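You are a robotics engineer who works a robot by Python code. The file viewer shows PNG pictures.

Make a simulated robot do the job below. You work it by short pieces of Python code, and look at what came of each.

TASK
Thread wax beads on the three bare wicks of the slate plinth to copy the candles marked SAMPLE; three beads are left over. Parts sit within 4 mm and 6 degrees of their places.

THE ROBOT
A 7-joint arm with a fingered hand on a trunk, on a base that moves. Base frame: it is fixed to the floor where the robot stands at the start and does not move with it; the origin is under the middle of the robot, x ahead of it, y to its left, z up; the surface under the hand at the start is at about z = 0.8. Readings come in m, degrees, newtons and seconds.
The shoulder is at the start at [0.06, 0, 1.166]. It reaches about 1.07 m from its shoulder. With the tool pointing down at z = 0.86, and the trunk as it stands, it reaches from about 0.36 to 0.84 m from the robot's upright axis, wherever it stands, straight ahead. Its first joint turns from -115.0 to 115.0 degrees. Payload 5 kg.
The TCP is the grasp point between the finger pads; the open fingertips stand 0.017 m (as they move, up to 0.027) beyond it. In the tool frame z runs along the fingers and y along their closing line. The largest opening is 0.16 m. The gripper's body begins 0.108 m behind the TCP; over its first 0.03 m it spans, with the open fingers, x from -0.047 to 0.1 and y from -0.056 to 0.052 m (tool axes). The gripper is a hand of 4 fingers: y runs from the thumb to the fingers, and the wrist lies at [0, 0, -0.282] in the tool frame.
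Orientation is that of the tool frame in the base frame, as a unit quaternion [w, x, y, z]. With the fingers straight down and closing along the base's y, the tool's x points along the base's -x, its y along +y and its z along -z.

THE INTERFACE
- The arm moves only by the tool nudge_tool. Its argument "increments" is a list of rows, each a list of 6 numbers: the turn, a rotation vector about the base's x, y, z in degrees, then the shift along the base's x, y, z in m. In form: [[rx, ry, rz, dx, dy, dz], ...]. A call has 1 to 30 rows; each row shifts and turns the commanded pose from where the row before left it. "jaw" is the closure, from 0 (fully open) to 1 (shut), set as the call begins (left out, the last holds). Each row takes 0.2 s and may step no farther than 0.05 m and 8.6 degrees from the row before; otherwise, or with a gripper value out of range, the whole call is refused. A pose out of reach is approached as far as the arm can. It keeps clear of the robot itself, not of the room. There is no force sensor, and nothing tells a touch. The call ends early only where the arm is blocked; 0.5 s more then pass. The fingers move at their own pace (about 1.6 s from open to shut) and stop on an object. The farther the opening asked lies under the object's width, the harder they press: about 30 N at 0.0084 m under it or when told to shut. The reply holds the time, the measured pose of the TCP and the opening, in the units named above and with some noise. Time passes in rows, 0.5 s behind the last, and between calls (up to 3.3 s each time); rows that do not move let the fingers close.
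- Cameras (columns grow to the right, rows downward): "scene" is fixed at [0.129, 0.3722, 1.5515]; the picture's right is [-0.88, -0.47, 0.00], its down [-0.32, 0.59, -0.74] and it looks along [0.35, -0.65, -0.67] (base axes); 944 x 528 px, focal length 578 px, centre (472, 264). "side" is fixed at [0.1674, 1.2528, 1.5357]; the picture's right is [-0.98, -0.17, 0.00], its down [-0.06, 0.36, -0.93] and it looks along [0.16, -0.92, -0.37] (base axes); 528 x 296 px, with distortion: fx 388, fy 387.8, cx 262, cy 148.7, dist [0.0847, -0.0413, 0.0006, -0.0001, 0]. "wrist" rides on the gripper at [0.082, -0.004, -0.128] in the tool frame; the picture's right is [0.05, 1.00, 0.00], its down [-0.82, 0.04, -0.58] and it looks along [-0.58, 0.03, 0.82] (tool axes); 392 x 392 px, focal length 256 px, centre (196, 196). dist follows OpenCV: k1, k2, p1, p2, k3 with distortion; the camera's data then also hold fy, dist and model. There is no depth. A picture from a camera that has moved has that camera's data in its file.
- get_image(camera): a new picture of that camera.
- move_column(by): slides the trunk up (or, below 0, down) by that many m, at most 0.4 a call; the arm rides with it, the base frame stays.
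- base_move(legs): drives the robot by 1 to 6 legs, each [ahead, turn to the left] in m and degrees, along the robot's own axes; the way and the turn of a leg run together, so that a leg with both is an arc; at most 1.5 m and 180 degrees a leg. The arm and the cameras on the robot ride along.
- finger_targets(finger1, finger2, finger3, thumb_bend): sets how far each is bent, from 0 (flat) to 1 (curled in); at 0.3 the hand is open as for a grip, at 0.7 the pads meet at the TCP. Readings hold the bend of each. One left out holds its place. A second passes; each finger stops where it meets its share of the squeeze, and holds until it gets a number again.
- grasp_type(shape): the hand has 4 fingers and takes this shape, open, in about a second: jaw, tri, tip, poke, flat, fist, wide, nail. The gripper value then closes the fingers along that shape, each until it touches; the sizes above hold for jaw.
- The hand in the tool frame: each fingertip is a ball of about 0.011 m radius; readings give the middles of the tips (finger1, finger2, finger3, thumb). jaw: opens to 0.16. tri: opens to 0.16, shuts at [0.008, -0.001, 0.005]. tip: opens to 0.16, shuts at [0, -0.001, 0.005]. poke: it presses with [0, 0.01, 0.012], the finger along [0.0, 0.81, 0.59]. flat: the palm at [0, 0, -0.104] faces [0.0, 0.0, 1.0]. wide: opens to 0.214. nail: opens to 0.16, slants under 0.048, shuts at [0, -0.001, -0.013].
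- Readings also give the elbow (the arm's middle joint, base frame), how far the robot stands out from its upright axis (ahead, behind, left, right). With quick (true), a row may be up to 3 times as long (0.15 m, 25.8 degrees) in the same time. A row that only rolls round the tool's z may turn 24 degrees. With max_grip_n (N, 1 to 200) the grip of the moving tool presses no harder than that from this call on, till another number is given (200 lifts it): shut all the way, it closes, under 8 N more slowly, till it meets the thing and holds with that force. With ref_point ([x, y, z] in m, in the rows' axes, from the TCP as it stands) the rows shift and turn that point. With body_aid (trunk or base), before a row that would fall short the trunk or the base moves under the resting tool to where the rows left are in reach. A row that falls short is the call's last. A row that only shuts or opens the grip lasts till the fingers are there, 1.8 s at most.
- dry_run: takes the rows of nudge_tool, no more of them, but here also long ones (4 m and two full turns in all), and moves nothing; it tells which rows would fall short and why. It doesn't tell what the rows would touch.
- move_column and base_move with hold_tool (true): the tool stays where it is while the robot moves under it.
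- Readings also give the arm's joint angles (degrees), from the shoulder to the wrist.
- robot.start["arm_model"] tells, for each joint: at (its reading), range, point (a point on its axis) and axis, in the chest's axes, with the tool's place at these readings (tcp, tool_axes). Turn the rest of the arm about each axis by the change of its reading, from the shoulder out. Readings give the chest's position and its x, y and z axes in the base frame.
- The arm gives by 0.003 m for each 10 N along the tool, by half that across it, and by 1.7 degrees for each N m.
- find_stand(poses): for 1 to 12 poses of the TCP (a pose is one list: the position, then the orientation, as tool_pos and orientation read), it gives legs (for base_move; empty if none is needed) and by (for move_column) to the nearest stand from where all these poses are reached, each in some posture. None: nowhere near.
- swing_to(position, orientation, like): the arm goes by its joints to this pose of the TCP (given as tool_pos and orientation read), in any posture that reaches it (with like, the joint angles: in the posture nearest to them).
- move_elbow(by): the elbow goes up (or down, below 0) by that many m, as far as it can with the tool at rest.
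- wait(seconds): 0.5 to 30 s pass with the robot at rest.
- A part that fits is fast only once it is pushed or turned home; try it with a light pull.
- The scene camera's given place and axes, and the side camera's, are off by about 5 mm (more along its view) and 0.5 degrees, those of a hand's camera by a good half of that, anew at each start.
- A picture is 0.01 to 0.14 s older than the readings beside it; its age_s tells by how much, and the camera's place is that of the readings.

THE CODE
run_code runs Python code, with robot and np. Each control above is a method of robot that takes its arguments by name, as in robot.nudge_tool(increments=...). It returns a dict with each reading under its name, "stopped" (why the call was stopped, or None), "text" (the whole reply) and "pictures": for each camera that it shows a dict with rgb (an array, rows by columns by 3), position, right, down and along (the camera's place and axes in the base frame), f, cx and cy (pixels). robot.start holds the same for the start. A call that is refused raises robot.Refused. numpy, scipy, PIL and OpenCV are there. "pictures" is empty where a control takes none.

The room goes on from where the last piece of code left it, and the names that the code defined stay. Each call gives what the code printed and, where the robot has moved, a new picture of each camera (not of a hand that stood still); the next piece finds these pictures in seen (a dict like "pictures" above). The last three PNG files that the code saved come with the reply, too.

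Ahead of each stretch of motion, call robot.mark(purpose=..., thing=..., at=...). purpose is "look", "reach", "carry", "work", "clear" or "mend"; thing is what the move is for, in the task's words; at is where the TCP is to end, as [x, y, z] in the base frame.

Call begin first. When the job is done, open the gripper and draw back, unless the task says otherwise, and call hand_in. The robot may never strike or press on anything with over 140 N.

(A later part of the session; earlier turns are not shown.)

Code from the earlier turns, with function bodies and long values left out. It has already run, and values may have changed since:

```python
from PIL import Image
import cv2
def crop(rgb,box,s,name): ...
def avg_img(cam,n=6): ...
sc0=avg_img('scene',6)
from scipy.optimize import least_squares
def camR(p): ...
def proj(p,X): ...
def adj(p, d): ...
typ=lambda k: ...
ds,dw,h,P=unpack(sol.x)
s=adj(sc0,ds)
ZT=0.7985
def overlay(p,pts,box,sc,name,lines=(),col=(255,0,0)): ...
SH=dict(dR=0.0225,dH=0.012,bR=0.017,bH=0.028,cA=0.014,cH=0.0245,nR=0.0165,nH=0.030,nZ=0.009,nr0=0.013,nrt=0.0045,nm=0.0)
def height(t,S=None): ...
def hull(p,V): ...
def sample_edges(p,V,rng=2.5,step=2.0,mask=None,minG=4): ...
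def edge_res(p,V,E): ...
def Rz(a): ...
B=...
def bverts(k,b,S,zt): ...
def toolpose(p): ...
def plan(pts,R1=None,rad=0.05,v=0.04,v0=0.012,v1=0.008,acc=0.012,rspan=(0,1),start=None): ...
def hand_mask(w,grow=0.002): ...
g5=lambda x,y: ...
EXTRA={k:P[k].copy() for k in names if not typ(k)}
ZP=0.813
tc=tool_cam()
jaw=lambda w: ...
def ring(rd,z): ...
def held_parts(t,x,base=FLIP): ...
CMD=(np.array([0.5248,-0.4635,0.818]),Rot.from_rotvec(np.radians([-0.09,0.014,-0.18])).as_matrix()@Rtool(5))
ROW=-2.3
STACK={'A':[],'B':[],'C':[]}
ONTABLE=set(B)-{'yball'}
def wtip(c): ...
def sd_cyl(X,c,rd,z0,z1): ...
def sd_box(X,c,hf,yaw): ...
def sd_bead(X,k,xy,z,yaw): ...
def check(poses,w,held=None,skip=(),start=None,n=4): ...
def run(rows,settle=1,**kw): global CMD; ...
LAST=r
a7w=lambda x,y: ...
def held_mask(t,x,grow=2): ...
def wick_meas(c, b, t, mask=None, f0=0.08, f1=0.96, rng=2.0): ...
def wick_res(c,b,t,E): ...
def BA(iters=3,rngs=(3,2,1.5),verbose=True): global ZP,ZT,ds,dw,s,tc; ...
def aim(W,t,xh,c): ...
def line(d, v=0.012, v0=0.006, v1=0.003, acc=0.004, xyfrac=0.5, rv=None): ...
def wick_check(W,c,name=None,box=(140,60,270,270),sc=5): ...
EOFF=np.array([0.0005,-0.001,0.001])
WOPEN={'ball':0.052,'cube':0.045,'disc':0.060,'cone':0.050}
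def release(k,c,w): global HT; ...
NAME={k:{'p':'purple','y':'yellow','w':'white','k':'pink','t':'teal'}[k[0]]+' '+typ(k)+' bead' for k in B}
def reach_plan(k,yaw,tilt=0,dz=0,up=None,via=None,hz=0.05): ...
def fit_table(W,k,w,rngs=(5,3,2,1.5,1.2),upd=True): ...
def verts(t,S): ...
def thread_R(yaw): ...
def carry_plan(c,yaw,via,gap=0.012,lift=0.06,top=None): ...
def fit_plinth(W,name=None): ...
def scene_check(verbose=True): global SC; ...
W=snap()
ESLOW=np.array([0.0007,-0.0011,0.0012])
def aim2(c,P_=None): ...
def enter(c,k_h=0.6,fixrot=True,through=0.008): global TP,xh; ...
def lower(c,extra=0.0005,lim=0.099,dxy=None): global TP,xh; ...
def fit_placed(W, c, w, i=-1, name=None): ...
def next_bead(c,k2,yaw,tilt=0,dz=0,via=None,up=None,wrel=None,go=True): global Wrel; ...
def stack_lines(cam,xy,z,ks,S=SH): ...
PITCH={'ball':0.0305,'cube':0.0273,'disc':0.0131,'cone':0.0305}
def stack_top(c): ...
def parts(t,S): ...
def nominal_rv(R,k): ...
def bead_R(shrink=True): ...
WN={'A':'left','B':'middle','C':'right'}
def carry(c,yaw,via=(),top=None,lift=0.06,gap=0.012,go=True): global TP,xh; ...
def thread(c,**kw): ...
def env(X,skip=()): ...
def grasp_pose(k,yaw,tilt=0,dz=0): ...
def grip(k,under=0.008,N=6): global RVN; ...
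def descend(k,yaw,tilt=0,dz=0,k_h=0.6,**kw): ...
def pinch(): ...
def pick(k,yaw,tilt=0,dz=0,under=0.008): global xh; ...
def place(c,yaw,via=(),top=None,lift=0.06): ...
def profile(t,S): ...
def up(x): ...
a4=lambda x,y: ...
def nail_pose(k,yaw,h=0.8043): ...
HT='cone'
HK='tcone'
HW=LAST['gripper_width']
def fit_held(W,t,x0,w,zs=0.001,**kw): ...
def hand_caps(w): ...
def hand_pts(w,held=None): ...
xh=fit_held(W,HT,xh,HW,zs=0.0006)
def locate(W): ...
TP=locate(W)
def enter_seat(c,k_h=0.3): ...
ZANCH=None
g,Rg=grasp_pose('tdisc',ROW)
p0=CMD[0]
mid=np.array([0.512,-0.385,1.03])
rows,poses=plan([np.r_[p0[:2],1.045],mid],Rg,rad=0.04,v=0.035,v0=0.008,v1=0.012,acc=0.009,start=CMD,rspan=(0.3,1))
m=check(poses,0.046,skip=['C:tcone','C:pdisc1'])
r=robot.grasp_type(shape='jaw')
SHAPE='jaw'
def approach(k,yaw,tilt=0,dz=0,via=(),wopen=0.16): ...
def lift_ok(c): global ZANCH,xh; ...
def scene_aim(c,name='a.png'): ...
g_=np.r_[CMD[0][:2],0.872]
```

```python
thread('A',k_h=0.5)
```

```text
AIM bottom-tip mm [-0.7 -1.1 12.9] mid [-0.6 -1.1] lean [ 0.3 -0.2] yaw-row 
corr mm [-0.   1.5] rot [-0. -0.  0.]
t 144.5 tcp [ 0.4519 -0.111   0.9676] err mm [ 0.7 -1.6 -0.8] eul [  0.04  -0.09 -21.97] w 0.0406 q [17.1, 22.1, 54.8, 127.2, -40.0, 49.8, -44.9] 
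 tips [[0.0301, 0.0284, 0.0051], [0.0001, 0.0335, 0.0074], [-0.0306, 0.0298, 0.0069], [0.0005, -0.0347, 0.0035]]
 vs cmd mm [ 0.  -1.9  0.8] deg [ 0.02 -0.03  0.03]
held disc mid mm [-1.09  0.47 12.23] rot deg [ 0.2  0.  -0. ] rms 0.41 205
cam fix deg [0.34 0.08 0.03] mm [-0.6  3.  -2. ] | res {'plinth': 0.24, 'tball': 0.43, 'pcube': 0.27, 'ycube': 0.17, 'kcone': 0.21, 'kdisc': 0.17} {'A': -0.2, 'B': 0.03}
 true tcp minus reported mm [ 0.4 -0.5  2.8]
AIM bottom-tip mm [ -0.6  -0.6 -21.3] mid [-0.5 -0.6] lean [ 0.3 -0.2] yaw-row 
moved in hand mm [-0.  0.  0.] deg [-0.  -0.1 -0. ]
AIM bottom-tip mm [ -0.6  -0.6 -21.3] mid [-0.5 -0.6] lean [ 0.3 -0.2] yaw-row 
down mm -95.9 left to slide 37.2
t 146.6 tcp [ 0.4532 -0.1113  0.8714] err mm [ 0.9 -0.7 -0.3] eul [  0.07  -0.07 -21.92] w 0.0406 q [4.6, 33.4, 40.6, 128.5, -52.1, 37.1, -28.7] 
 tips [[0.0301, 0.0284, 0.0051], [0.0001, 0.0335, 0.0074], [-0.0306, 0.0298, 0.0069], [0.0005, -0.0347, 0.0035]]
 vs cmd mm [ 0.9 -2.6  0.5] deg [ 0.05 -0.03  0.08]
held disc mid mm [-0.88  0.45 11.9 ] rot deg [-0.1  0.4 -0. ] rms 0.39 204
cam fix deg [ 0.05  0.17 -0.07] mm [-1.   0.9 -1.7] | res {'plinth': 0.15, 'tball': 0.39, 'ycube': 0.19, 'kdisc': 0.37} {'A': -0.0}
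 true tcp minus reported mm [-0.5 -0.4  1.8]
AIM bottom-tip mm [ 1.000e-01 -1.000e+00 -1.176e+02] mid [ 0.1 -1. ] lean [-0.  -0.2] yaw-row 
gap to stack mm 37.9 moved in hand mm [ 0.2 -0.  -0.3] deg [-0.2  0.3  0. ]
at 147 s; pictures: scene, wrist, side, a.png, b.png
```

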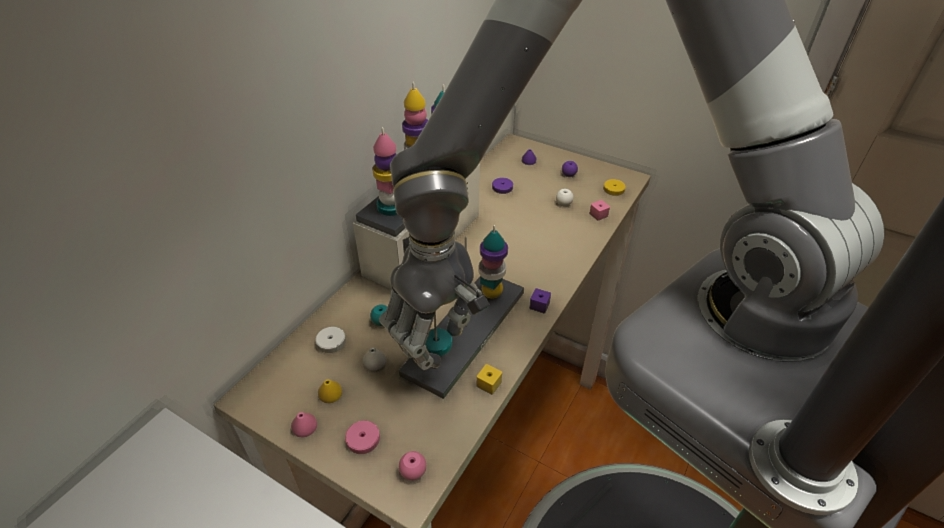

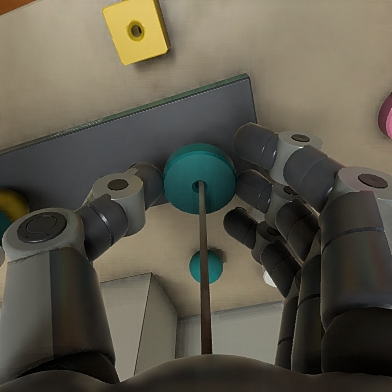

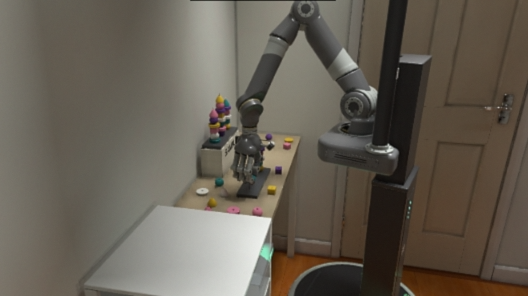

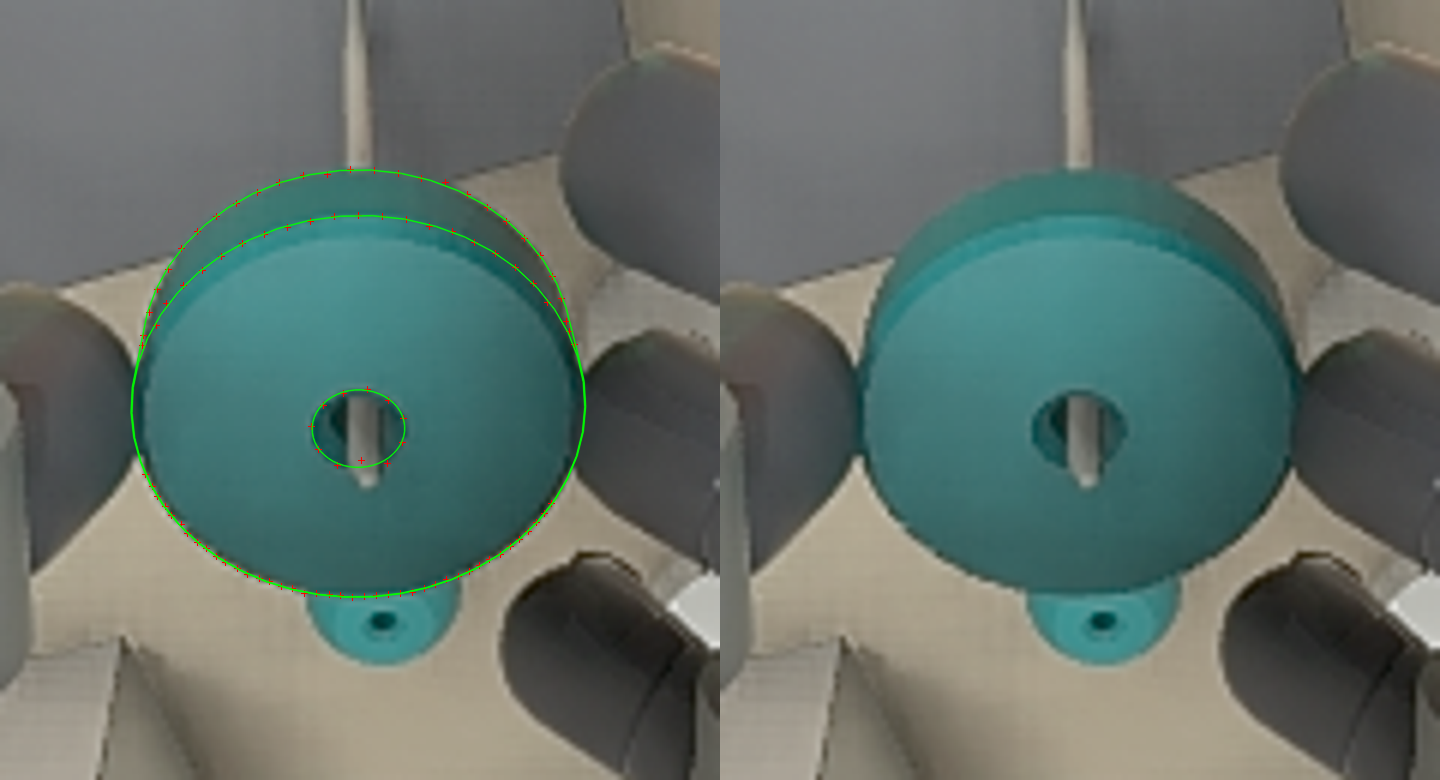

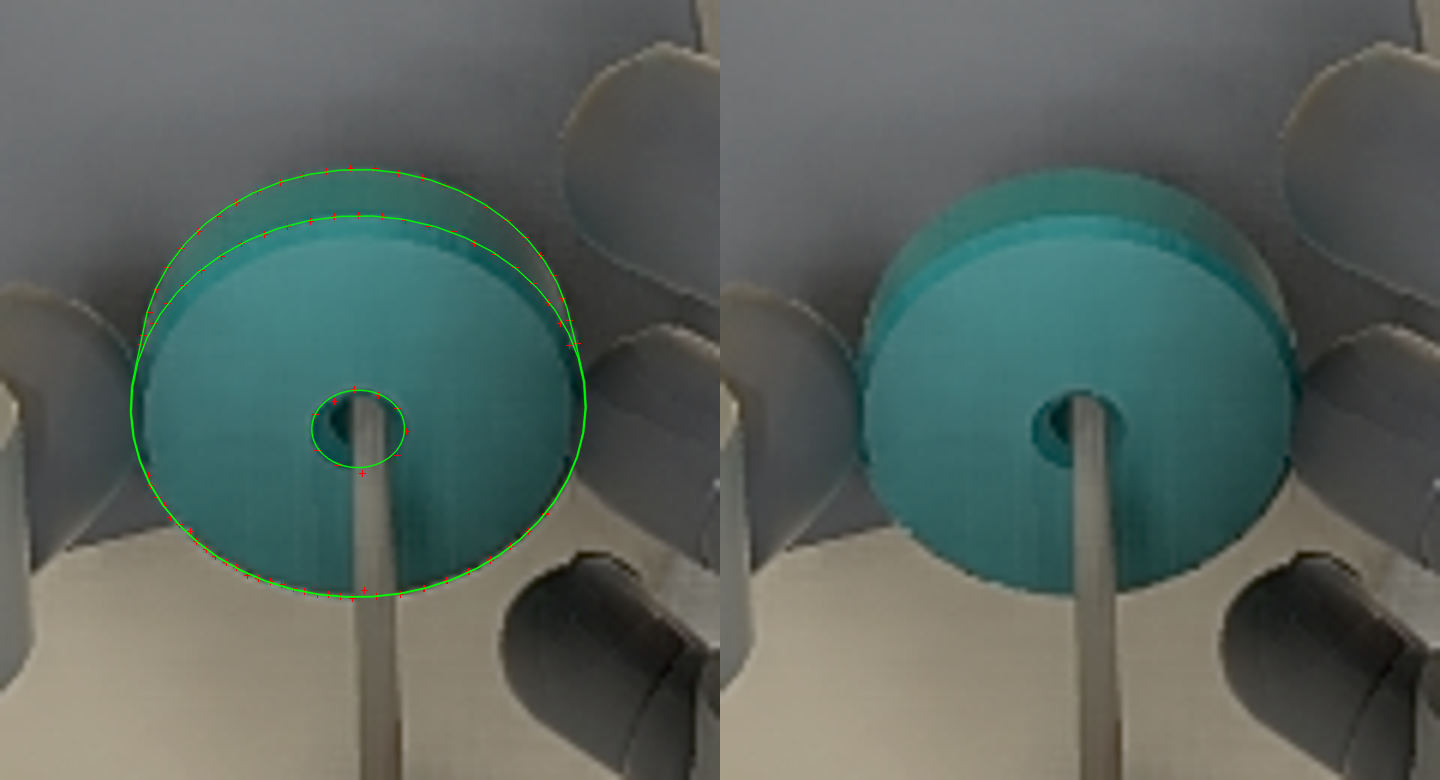

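```python
ESL={'A':np.array([0.0004,-0.0020,0.0007]),'B':np.array([0.0005,-0.0015,0.001]),'C':np.array([0.0005,-0.0011,0.0012])}; ES0=ESLOW.copy()
_enter0=enter
def enter(c,**kw):
    global ESLOW
    ESLOW=ESL[c]
    try: _enter0(c,**kw)
    finally: ESLOW=ES0
_rel0=release
def release(k,c,w):
    global ZANCH
    ZANCH=None; _rel0(k,c,w)
WOPEN['ball']=0.052
if next_bead('A','wball',-22,up=1.075,via=[[0.43,-0.33,1.07],[0.44,-0.60,0.99]],wrel=0.054): pick('wball',-22)
```

```text
clear mm: [('wickA', 6, 1), ('wickB', 12, 1), ('wball', 32, 23), ('plinth', 40, 1)] of 23 rows
clear mm: [('kcube', 48, 1), ('pball', 52, 1), ('ydisc', 53, 1), ('pdisc2', 62, 1)] of 1 rows
 vs cmd mm [ 0.9 -2.6  0.9] deg [ 0.05 -0.08  0.08]
placed tdisc off mm,deg [ 0.9  1.8 -1.  -0. ] rms 0.69
t 153.0 tcp [ 0.4416 -0.6252  0.8713] err mm [-2.1  1.6  0.4] eul [ 2.000e-02 -9.000e-02 -2.202e+01] w 0.0526 q [51.4, 47.8, 32.3, 95.8, -47.3, 54.0, -106.5] 
 tips [[0.0302, 0.0378, 0.0065], [-0.0001, 0.0372, 0.0071], [-0.0304, 0.0368, 0.0051], [-0.0001, -0.0385, 0.0038]]
 vs cmd mm [-1.2 -1.   1.2] deg [-0.02 -0.09 -0.02]
wball shift [-0.3 -1.9  0. ] -> [ 4.426e-01 -6.271e-01  1.000e-04] rms 0.58
t 154.4 tcp [ 0.4435 -0.6261  0.8205] err mm [ 1.6  0.8 -0.7] eul [  0.11  -0.04 -22.02] w 0.0526 q [49.6, 52.9, 29.7, 94.4, -48.6, 49.4, -103.6] 
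 tips [[0.0302, 0.0378, 0.0065], [-0.0001, 0.0372, 0.0071], [-0.0304, 0.0368, 0.0051], [-0.0001, -0.0385, 0.0038]]
 vs cmd mm [ 0.4 -0.2  0.6] deg [ 0.06 -0.17 -0.04]
wball shift [-1.3  2.2  0. ] -> [ 4.414e-01 -6.249e-01  1.000e-04] rms 0.8
lowest tips over table mm [2.7, 2.1, 4.1, 3.3]
grip point in tool mm [2.4 0.4 5.2]
t 155.6 tcp [ 0.4435 -0.6262  0.8207] err mm [-0.  -0.   0.3] eul [  0.1   -0.08 -22.02] w 0.0335 q [49.6, 52.8, 29.7, 94.5, -48.6, 49.4, -103.6] 
 tips [[0.0303, 0.0255, 0.0052], [0.0001, 0.0294, 0.0073], [-0.0303, 0.0258, 0.0059], [0.0, -0.028, 0.003]]
 vs cmd mm [ 0.4 -0.2  0.8] deg [ 0.04 -0.21 -0.04]
held ball mid mm [2.25 0.88 5.44] rot deg [ 1.9  0.4 -0. ] rms 0.59 150
before closing mm [2.4 0.5 5.8] [ 0.1  0.1 -0. ]
pinch 34.4
at 156 s; pictures: scene, wrist, side, a.png, b.png
```

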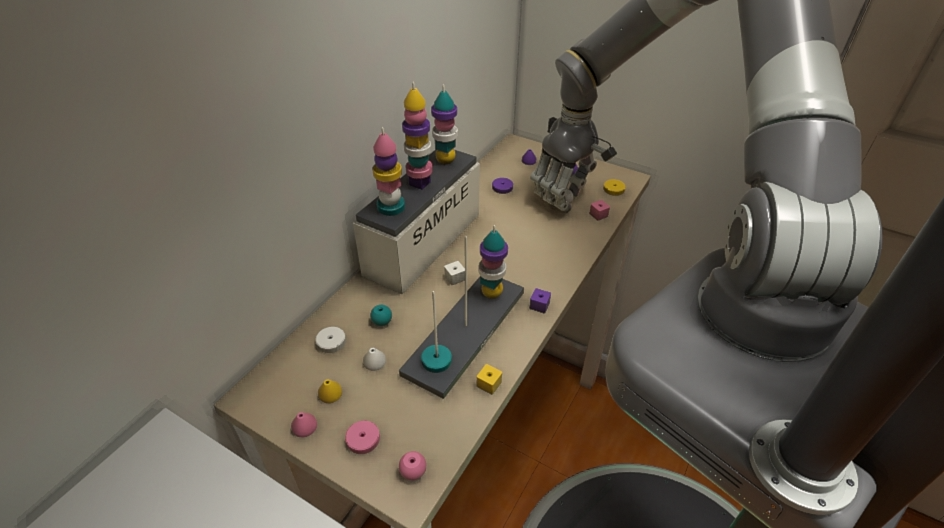

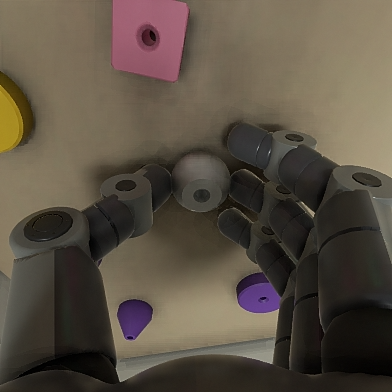

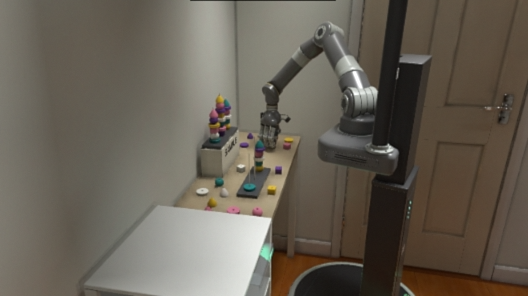

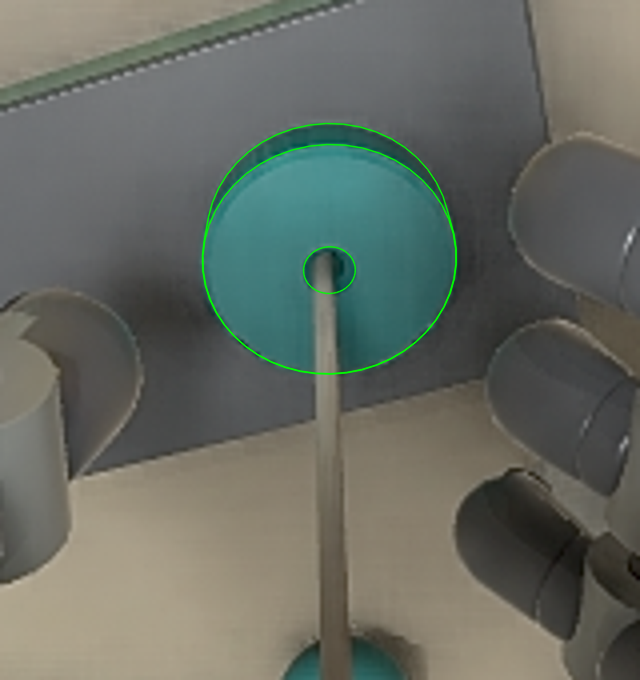

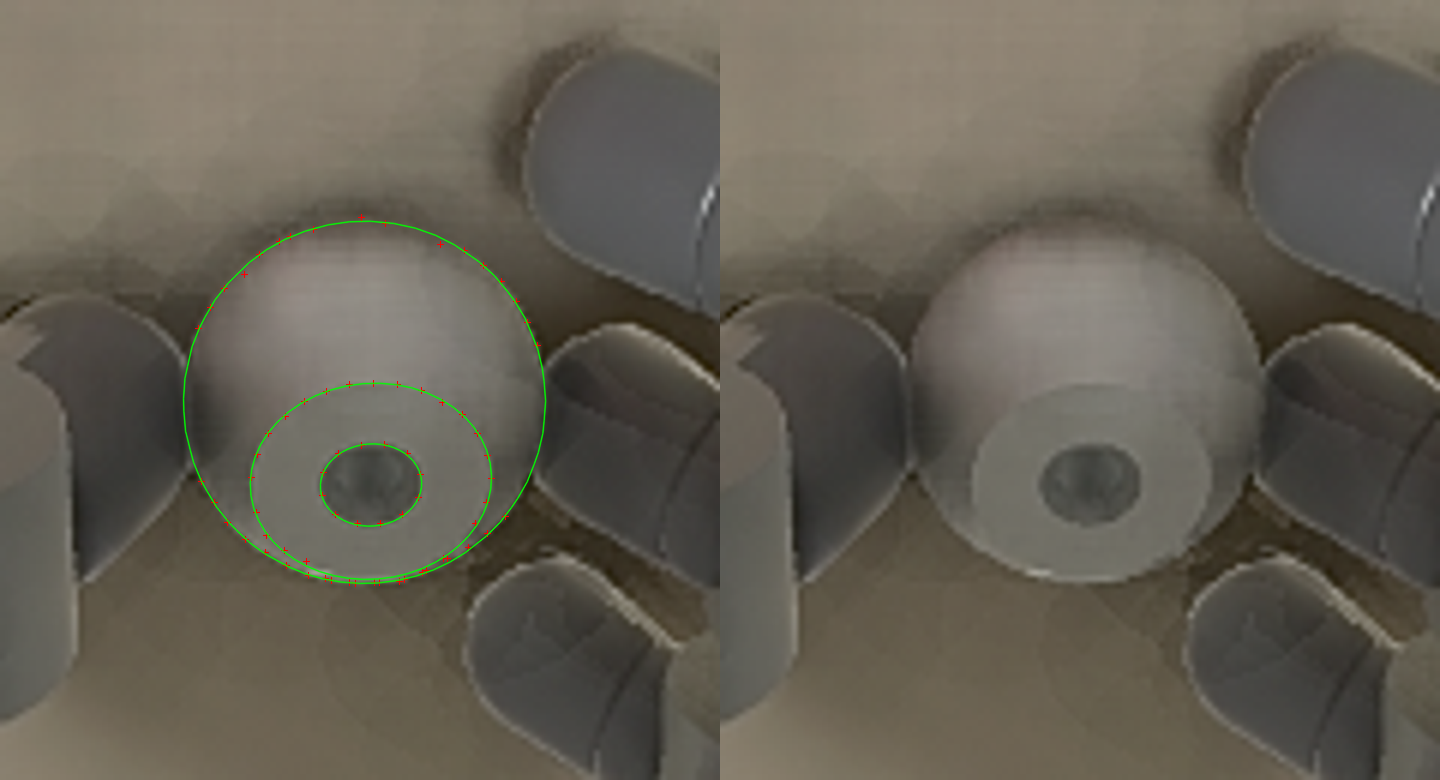

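```python
ZANCH=xh[2]+0.0004
def place(c,yaw,via=(),top=None,lift=0.06,k_h=0.6):
    x0=xh.copy()
    if not carry(c,yaw,via,top,lift): return False
    bot,mid,ax,Rb=aim2(c); d=xh-x0
    if np.linalg.norm((bot-wtip(c))[:2])>0.004 or np.degrees(np.abs(ax[:2]).max())>3.5 or np.abs(d[:3]).max()>0.0025 or bot[2]-wtip(c)[2]<0.005: print('CHECK FIRST'); return False
    if wtip(c)[2]-stack_top(c)-height(HT)<0.03: enter_seat(c,k_h); return True
    return thread(c,k_h=k_h)
place('A',-22,via=[[0.44,-0.50,1.03],[0.445,-0.30,1.065]],top=1.065)
```

```text
clear mm: [('wickA', 7, 22), ('wickB', 28, 16), ('kcube', 39, 1), ('pball', 56, 1)] of 22 rows
t 160.6 tcp [ 0.4537 -0.1118  1.0027] err mm [-1.6 -0.2 -0.7] eul [  0.73  -0.2  -22.18] w 0.0325 q [22.1, 17.5, 58.9, 125.9, -34.5, 53.7, -52.2] 
 tips [[0.0297, 0.0235, 0.0053], [-0.0002, 0.029, 0.0056], [-0.0301, 0.0239, 0.0054], [-0.0007, -0.0277, 0.0032]]
 vs cmd mm [-1.2 -0.5  0.2] deg [ 0.06 -0.05 -0.18]
held ball mid mm [2.21 0.99 5.49] rot deg [ 1.7  0.8 -0. ] rms 0.58 153
cam fix deg [0.65 0.21 0.16] mm [-3.2  5.2  0.3] | res {'plinth': 0.52, 'pcube': 0.37, 'ycube': 0.22, 'kcone': 0.34, 'wcube': 0.54, 'kdisc': 0.2} {'A': -1.15, 'B': -0.05}
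 true tcp minus reported mm [ 1.9 -3.5  1.8]
AIM bottom-tip mm [-1.3 -2.1 12. ] mid [-1.2 -2.2] lean [ 0.5 -0.7] yaw-row 
moved in hand mm [-0.   0.1  0. ] deg [-0.2  0.4  0. ]
AIM bottom-tip mm [-1.3 -2.1 12. ] mid [-1.2 -2.2] lean [ 0.5 -0.7] yaw-row 
AIM bottom-tip mm [-1.3 -2.1 12. ] mid [-1.2 -2.2] lean [ 0.5 -0.7] yaw-row 
corr mm [0.3 3.1] rot [-0. -0.  0.]
t 163.0 tcp [ 0.4554 -0.1101  0.9535] err mm [ 1.5 -1.3  0.1] eul [  0.65  -0.17 -22.18] w 0.0325 q [15.2, 23.6, 52.3, 127.5, -40.8, 47.1, -43.1] 
 tips [[0.0297, 0.0235, 0.0053], [-0.0002, 0.029, 0.0056], [-0.0301, 0.0239, 0.0054], [-0.0007, -0.0277, 0.0032]]
 vs cmd mm [ 0.3 -1.8  0.2] deg [-0.    0.01 -0.18]
held ball mid mm [2.02 0.96 5.64] rot deg [ 1.3  0.3 -0. ] rms 0.63 153
cam fix deg [0.46 0.41 0.23] mm [-3.1  3.  -1. ] | res {'plinth': 0.24, 'tball': 0.42, 'ycube': 0.21, 'kcone': 0.16, 'kdisc': 0.14} {'B': -0.05}
 true tcp minus reported mm [ 0.1 -2.1  1.8]
AIM bottom-tip mm [ -0.    0.7 -37.2] mid [-0.   0.4] lean [ 0. -1.] yaw-row 
moved in hand mm [-0.2 -0.   0.1] deg [-0.4 -0.5 -0. ]
AIM bottom-tip mm [ -0.    0.7 -37.2] mid [-0.   0.4] lean [ 0. -1.] yaw-row 
down mm -81.5 left to slide 22.7
t 165.2 tcp [ 0.4551 -0.1099  0.873 ] err mm [-0.2  1.1  1. ] eul [  0.74  -0.26 -22.1 ] w 0.0325 q [4.6, 33.0, 40.2, 128.6, -50.8, 36.2, -29.4] 
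 tips [[0.0297, 0.0235, 0.0053], [-0.0001, 0.0282, 0.0058], [-0.0301, 0.0239, 0.0054], [-0.0007, -0.0277, 0.0032]]
 vs cmd mm [ 0.1 -0.7  1.3] deg [ 0.05 -0.11 -0.1 ]
held ball mid mm [2.03 0.9  5.9 ] rot deg [ 0.5  0.7 -0. ] rms 0.48 149
cam fix deg [-0.15  0.36  0.18] mm [-2.2 -0.  -0.1] | res {'plinth': 0.13, 'tball': 0.14, 'ycube': 0.39, 'kdisc': 0.14} {'A': 0.04}
 true tcp minus reported mm [-0.2 -1.3  0.3]
AIM bottom-tip mm [-1.000e-01  1.400e+00 -1.188e+02] mid [-0.3  1.2] lean [-0.7 -0.8] yaw-row 
gap to stack mm 23.6 moved in hand mm [ 0.  -0.1  0.3] deg [-0.8  0.4  0. ]
at 165 s; pictures: scene, wrist, side, a.png, b.png
```

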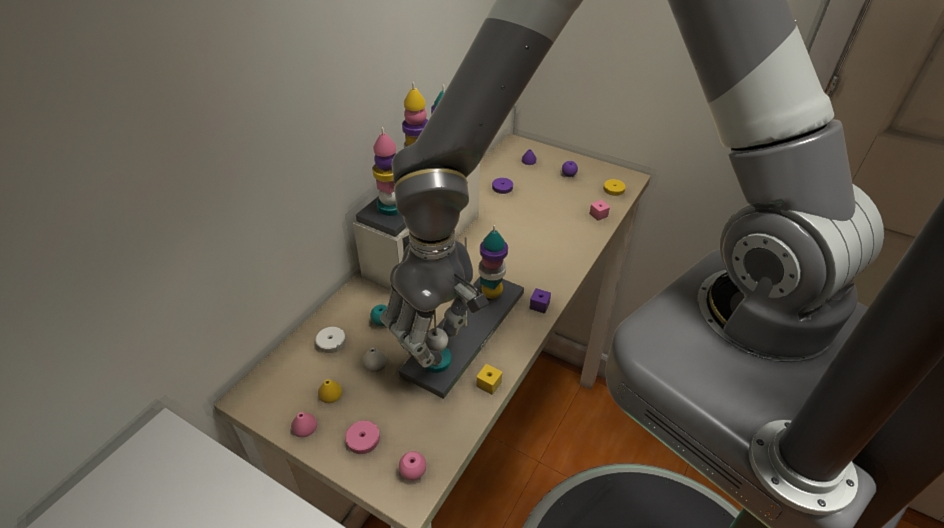

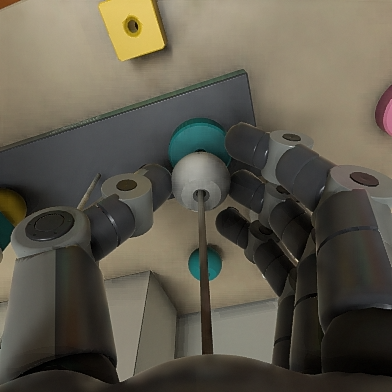

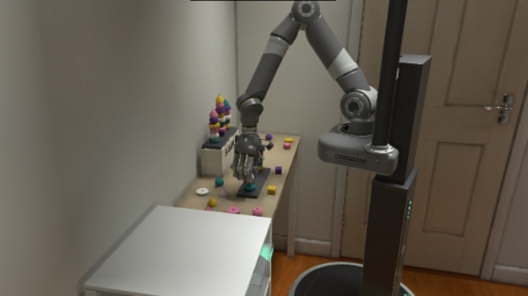

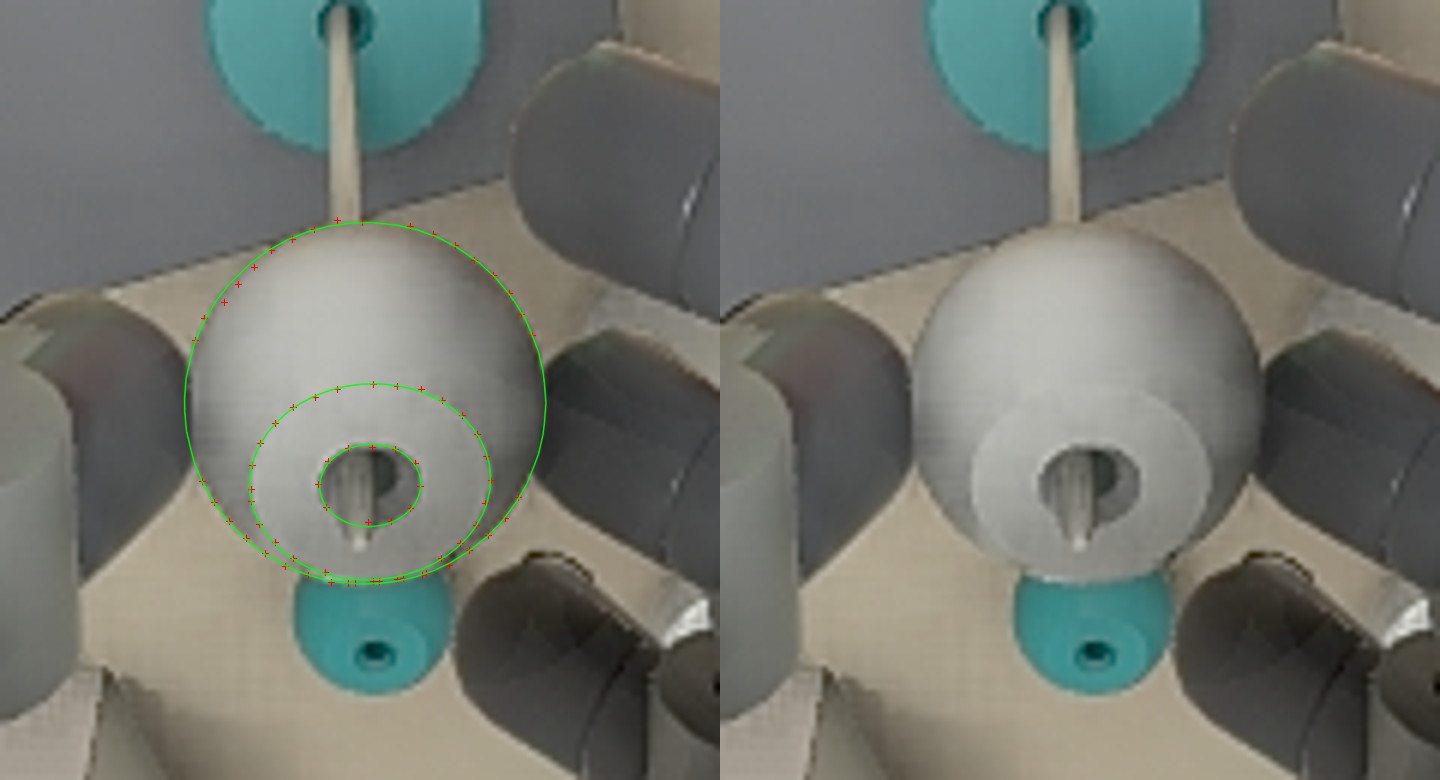

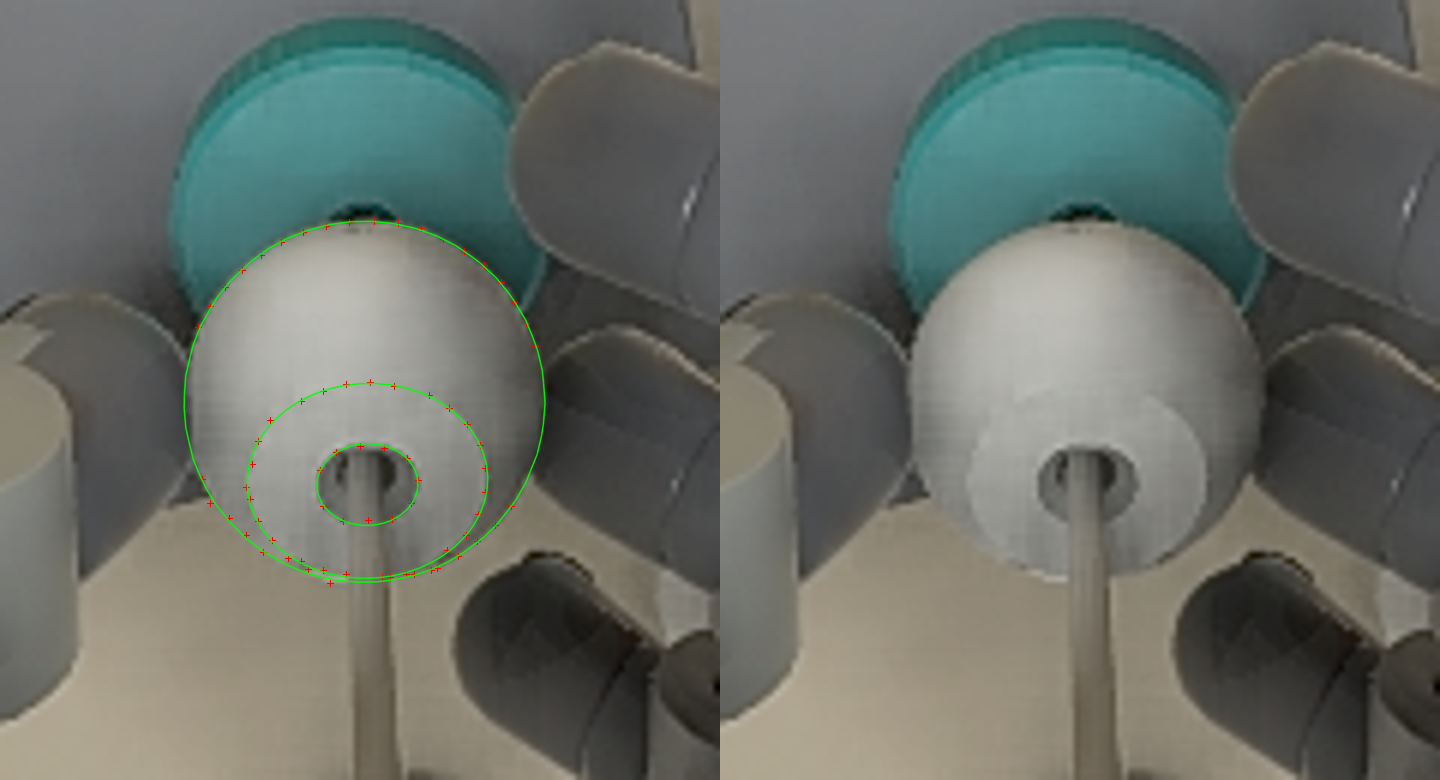

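```python
ALLV=[]
_run1=run
def run(rows,**kw):
    r=_run1(rows,**kw); W['state']=dict(HT=HT,HW=HW,xh=None if HT is None else xh.copy(),SHAPE=SHAPE,ONT=set(ONTABLE),ST={k:list(v) for k,v in STACK.items()},w=LAST['gripper_width']); ALLV.append(W); return r
WA=W
ok=next_bead('A','kcube',-30.5,up=1.075,via=[[0.42,-0.33,1.07],[0.37,-0.59,0.99]],wrel=0.047)
SC=avg_img('scene',8)
def scene_plinth(SC):
    c=adj(SC,ds); c0=adj(sc0,ds); V=np.array([EXTRA['pl%d'%i] for i in(1,2,3,4)]); V=np.vstack([V,V-[0,0,ZP-ZT]]); cen=EXTRA['wBb']; mv=lambda X,x:(X-cen)@Rz(x[2]).T+cen+[x[0],x[1],0]; out=[]
    m=np.zeros((528,944),bool); m[225:300,475:510]=True
    for cam in(c0,c):
        E=sample_edges(cam,V,1.5,mask=m,step=2); out.append(least_squares(lambda x:edge_res(cam,mv(V,x),E)/0.3,np.zeros(3),x_scale=[.001,.001,.3],loss='cauchy').x)
    print('plinth moved since start mm,deg',((out[1]-out[0])*[1e3,1e3,1]).round(2))
    for k in 'AB':
        b=EXTRA['w%sb'%k]; t=wtip(k); b=b+(t-b)*(stack_top(k)+0.015-ZP)/(t[2]-ZP)
        if t[2]-b[2]>0.03: print(k,[np.median(wick_res(cam,b,t,wick_meas(cam,b,t))).round(2) for cam in(c0,c)])
scene_plinth(SC)
d=np.abs(SC['rgb'].astype(int)-sc0['rgb']).sum(2); crop(np.clip(d*3,0,255).astype(np.uint8),(250,60,660,500),2,'c.png')
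```

```text
clear mm: [('wickA', 7, 1), ('wickB', 11, 1), ('A:tdisc', 29, 1), ('kcube', 31, 23)] of 23 rows
clear mm: [('ydisc', 40, 1), ('pball', 117, 1), ('pdisc2', 137, 1), ('endwall', 140, 1)] of 1 rows
 vs cmd mm [ 0.1 -0.7  1.5] deg [ 0.05 -0.11 -0.11]
placed wball off mm,deg [ 0.3  0.9  2.4 -0. ] rms 0.66
t 171.6 tcp [ 0.3613 -0.6203  0.8681] err mm [ 0.  -0.6 -2.5] eul [  0.06  -0.04 -30.39] w 0.0468 q [57.4, 41.4, 29.3, 107.0, -42.5, 46.0, -101.7] 
 tips [[0.03, 0.0337, 0.0069], [0.0, 0.0337, 0.0069], [-0.0295, 0.0344, 0.0064], [-0.0003, -0.0357, 0.004]]
 vs cmd mm [ 0.1 -1.3 -1. ] deg [ 0.03 -0.07  0.11]
kcube shift [-1.3 -1.2 -0.2] -> [  0.3601  -0.6211 -30.7226] rms 0.76
plinth moved since start mm,deg [0.01 0.01 0.01]
A [np.float64(-0.1), np.float64(1.0)]
B [np.float64(0.1), np.float64(0.4)]
at 172 s; pictures: scene, wrist, side, a.png, b.png, c.png
```

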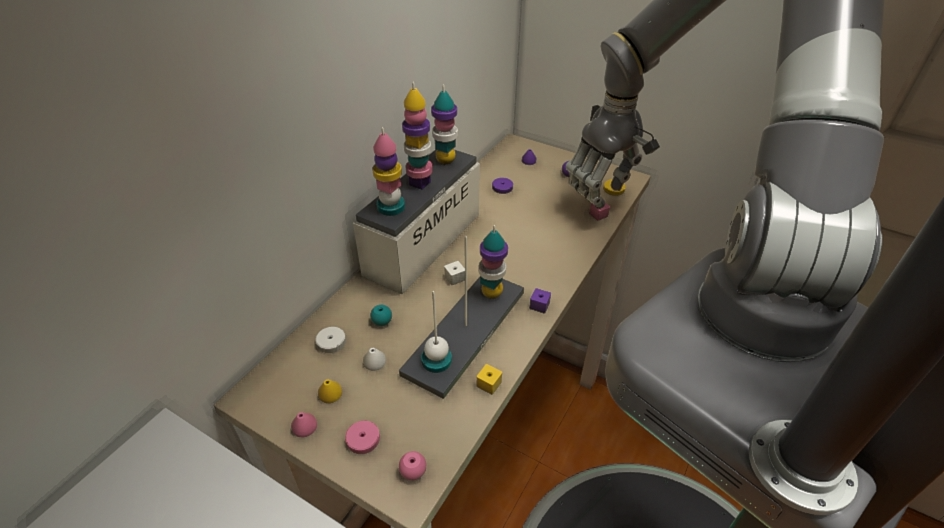

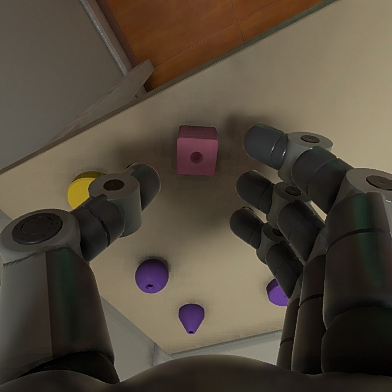

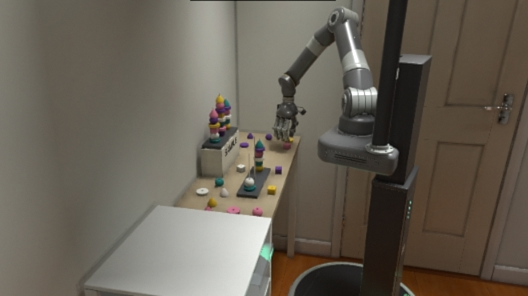

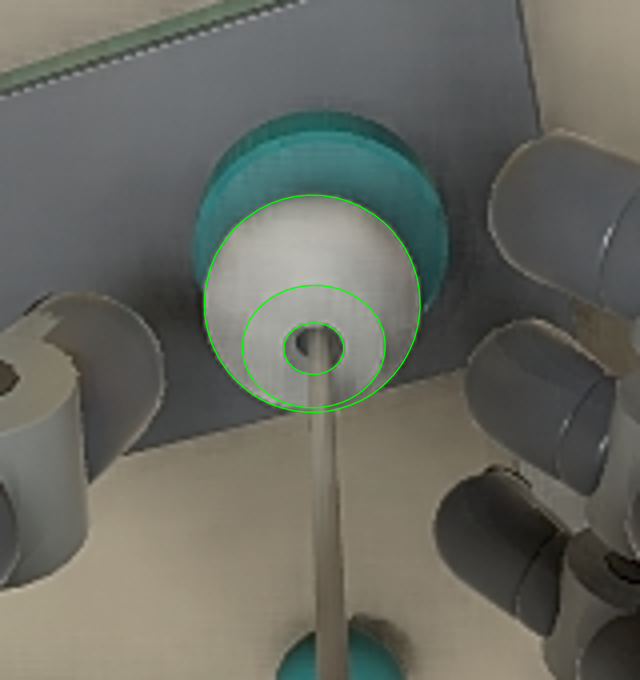

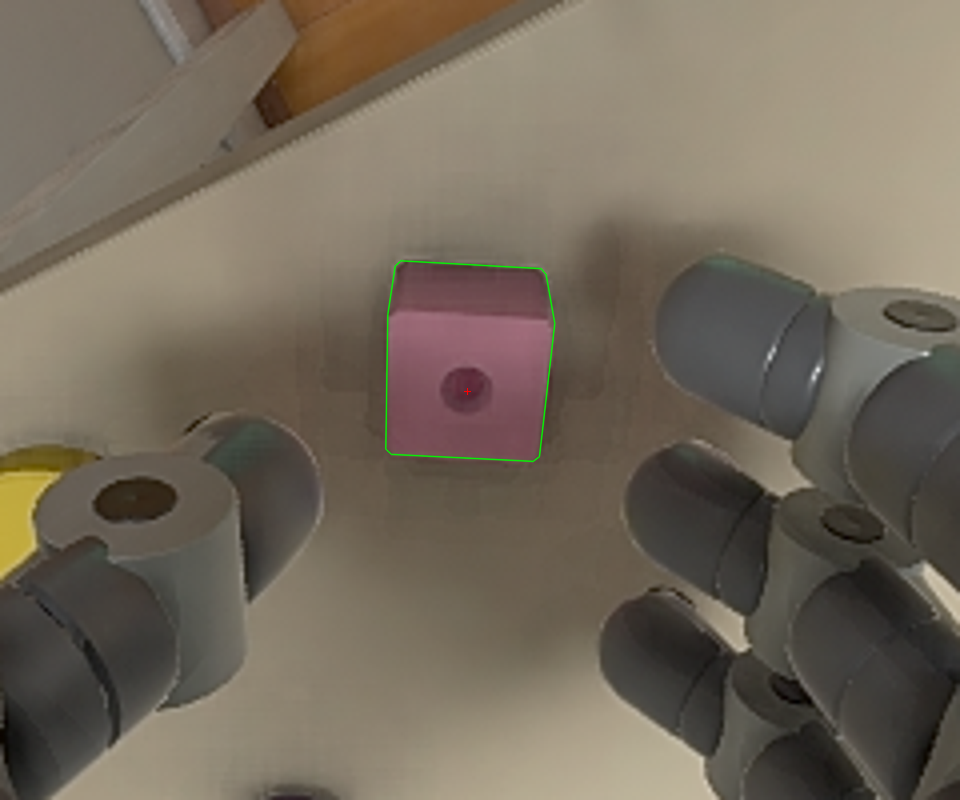

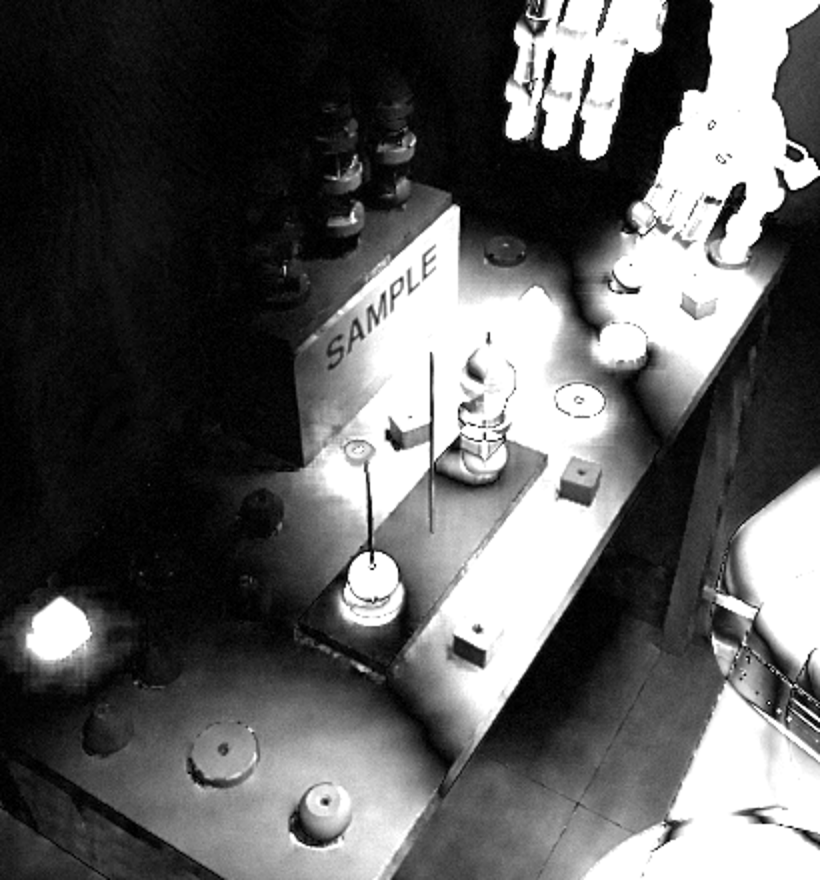

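```python
pts=[proj(s,wtip('A')-[0,0,z]) for z in(0,.02,.04,.06,.08,.1)]
Image.fromarray(np.hstack([overlay(v,pts,(420,280,450,350),14,None) for v in(sc0,SC)]+[overlay(v,[proj(s,wtip('B')-[0,0,z]) for z in(0,.02,.04,.06,.08,.1)],(452,228,478,298),14,None) for v in(sc0,SC)])).save('a.png')
for v in(sc0,SC): print(v['rgb'][312:316,428:442].mean((0,2)).round())
```

```text
[113. 114. 113. 112. 109.  93. 119. 142. 109. 104. 106. 108. 108. 107.]
[140. 141. 140. 142. 141. 112. 116. 144. 139. 136. 136. 138. 138. 137.]
at 172 s; pictures: a.png
```

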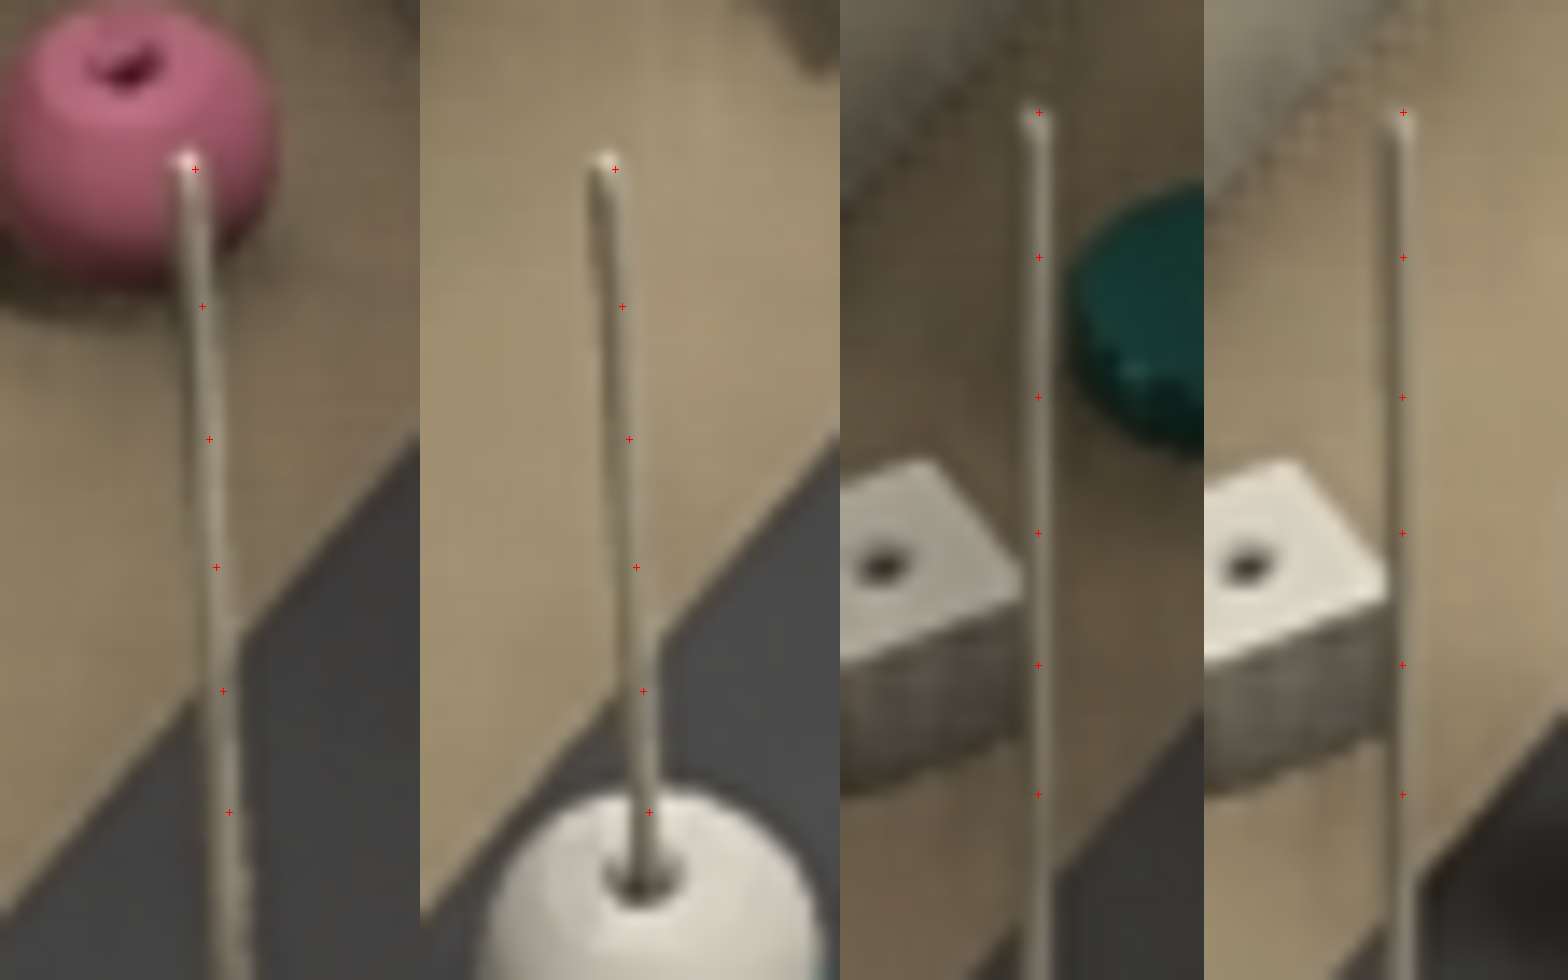

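```python
EXTRA['wAb'][:2]=[0.4538,-0.1098]; EXTRA['wAt'][:2]=[0.4538,-0.1099]; EXTRA['wBb'][:2]=[0.4499,-0.1974]; EXTRA['wBt'][:2]=[0.4499,-0.1974]
def locate(W,quiet=False):
    m=hand_mask(HW+0.004 if HT else 0.05)|(held_mask(HT,xh,3) if HT else False); c=adj(W,dw); m0=m.copy(); m=m.astype(np.uint8)
    for k in 'ABC':
        z=ZP
        for b in STACK[k]:
            hv,uv=hull(c,verts(typ(b),SH)*[1.15,1.15,1]+np.r_[wtip(k)[:2],z]); cv2.fillConvexPoly(m,uv[hv].astype(np.int32),1); z+=PITCH[typ(b)]
    m=m>0; x=np.zeros(6); V=np.array([EXTRA['pl%d'%i] for i in(1,2,3,4)]); V=np.vstack([V,V-[0,0,ZP-ZT]])
    Vs={'plinth':V}; Vs.update({k:bverts(k,B[k],SH,ZT) for k in ONTABLE}); p0=toolpose(W)[0]; tgt=min('ABC',key=lambda k:np.linalg.norm((wtip(k)-p0)[:2]))
    for rg in(3,1.5,1.2):
        c=adj(W,dw+x); ED=[]; WK=[]
        for k,V in Vs.items():
            if np.min((V-c['position'])@c['along'])<0.05: continue
            E=sample_edges(c,V,rg,mask=m,step=5 if k=='plinth' else 3)
            if len(E)>6: ED.append((k,V,E))
        for k in 'ABC':
            b=EXTRA['w%sb'%k]; t=wtip(k); b=b+(t-b)*(stack_top(k)-ZP)/(t[2]-ZP)
            if np.min((np.array([b,t])-c['position'])@c['along'])<0.05 or t[2]-b[2]<0.025: continue
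            Ek=wick_meas(c,b,t,m0 if k==tgt else m,f0=0.1,rng=3 if rg>2 else 1.5)
            if len(Ek)>1: WK.append((k,b,t,Ek))
        sat=lambda r:np.sign(r)*np.sqrt(np.log1p((r/0.7)**2))*0.7
        def f(x):
            c=adj(W,dw+x)
            return np.concatenate([sat(edge_res(c,V,E))*np.sqrt(E[:,7]*(8 if k=='plinth' else 3)/len(E))/0.6 for k,V,E in ED]+[sat(wick_res(c,b,t,Ek))*np.sqrt(min(1,(5 if k==tgt else 2)/len(Ek)))/(0.25 if k==tgt else 0.5) for k,b,t,Ek in WK]+[x/[.002,.002,.002,.001,.001,.001]])
        x=least_squares(f,x,x_scale=.001).x
    c=adj(W,dw+x); R=camR(c).T@camR(tc); p=c['position']-R@tc['position']
    if not quiet: print('locate: fix mm',((p-p0)*1e3).round(1),'deg',np.degrees(x[:3]).round(2),'res',{k:round(float(np.median(np.abs(edge_res(c,V,E)))),1) for k,V,E in ED},{k:(len(E),round(float(np.median(wick_res(c,b,t,E))),2)) for k,b,t,E in WK})
    return p,R
HT='ball'; STACK['A'].pop(); aim2('A',locate(WA)); STACK['A'].append('wball'); HT=None
pick('kcube',B['kcube'][2],dz=0.001)
```

```text
locate: fix mm [-0.  -1.1  1.2] deg [-0.01  0.01 -0.03] res {'plinth': 0.1, 'tball': 0.3, 'ycube': 0.7, 'kdisc': 0.3} {'A': (31, -0.02)}
AIM bottom-tip mm [-1.000e-01  6.000e-01 -1.177e+02] mid [-0.2  0.5] lean [-0.4 -0.5] yaw-row 
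t 173.3 tcp [ 0.3593 -0.6203  0.8221] err mm [-0.8  1.   2.3] eul [-2.000e-02 -1.100e-01 -3.085e+01] w 0.0468 q [55.1, 46.3, 26.1, 106.5, -44.1, 40.6, -97.4] 
 tips [[0.03, 0.0337, 0.0069], [0.0, 0.0337, 0.0069], [-0.0295, 0.0344, 0.0064], [-0.0003, -0.0357, 0.004]]
 vs cmd mm [-0.7 -0.3  1.2] deg [-0.04 -0.15 -0.02]
kcube shift [ 0.  -0.2  0.4] -> [  0.3601  -0.6214 -30.3004] rms 0.92
lowest tips over table mm [3.8, 3.8, 4.4, 4.8]
grip point in tool mm [-1.2 -0.5  6.7]
t 174.2 tcp [ 0.3594 -0.6208  0.8222] err mm [ 0.1 -0.5  0.1] eul [-2.000e-02 -1.300e-01 -3.083e+01] w 0.0277 q [55.1, 46.4, 26.1, 106.4, -44.1, 40.6, -97.4] 
 tips [[0.0292, 0.0232, 0.0044], [0.0, 0.0251, 0.0065], [-0.0298, 0.0214, 0.0056], [-0.0002, -0.0243, 0.003]]
 vs cmd mm [-0.6 -0.8  1.4] deg [-0.05 -0.17  0.01]
held cube mid mm [1.02 0.73 4.54] rot deg [ 1.  -1.6 -0.3] rms 1.0 141
before closing mm [-0.9  0.5  8.8] [-0.   0.1 -0.5]
pinch 26.4
at 174 s; pictures: scene, wrist, side, b.png
```

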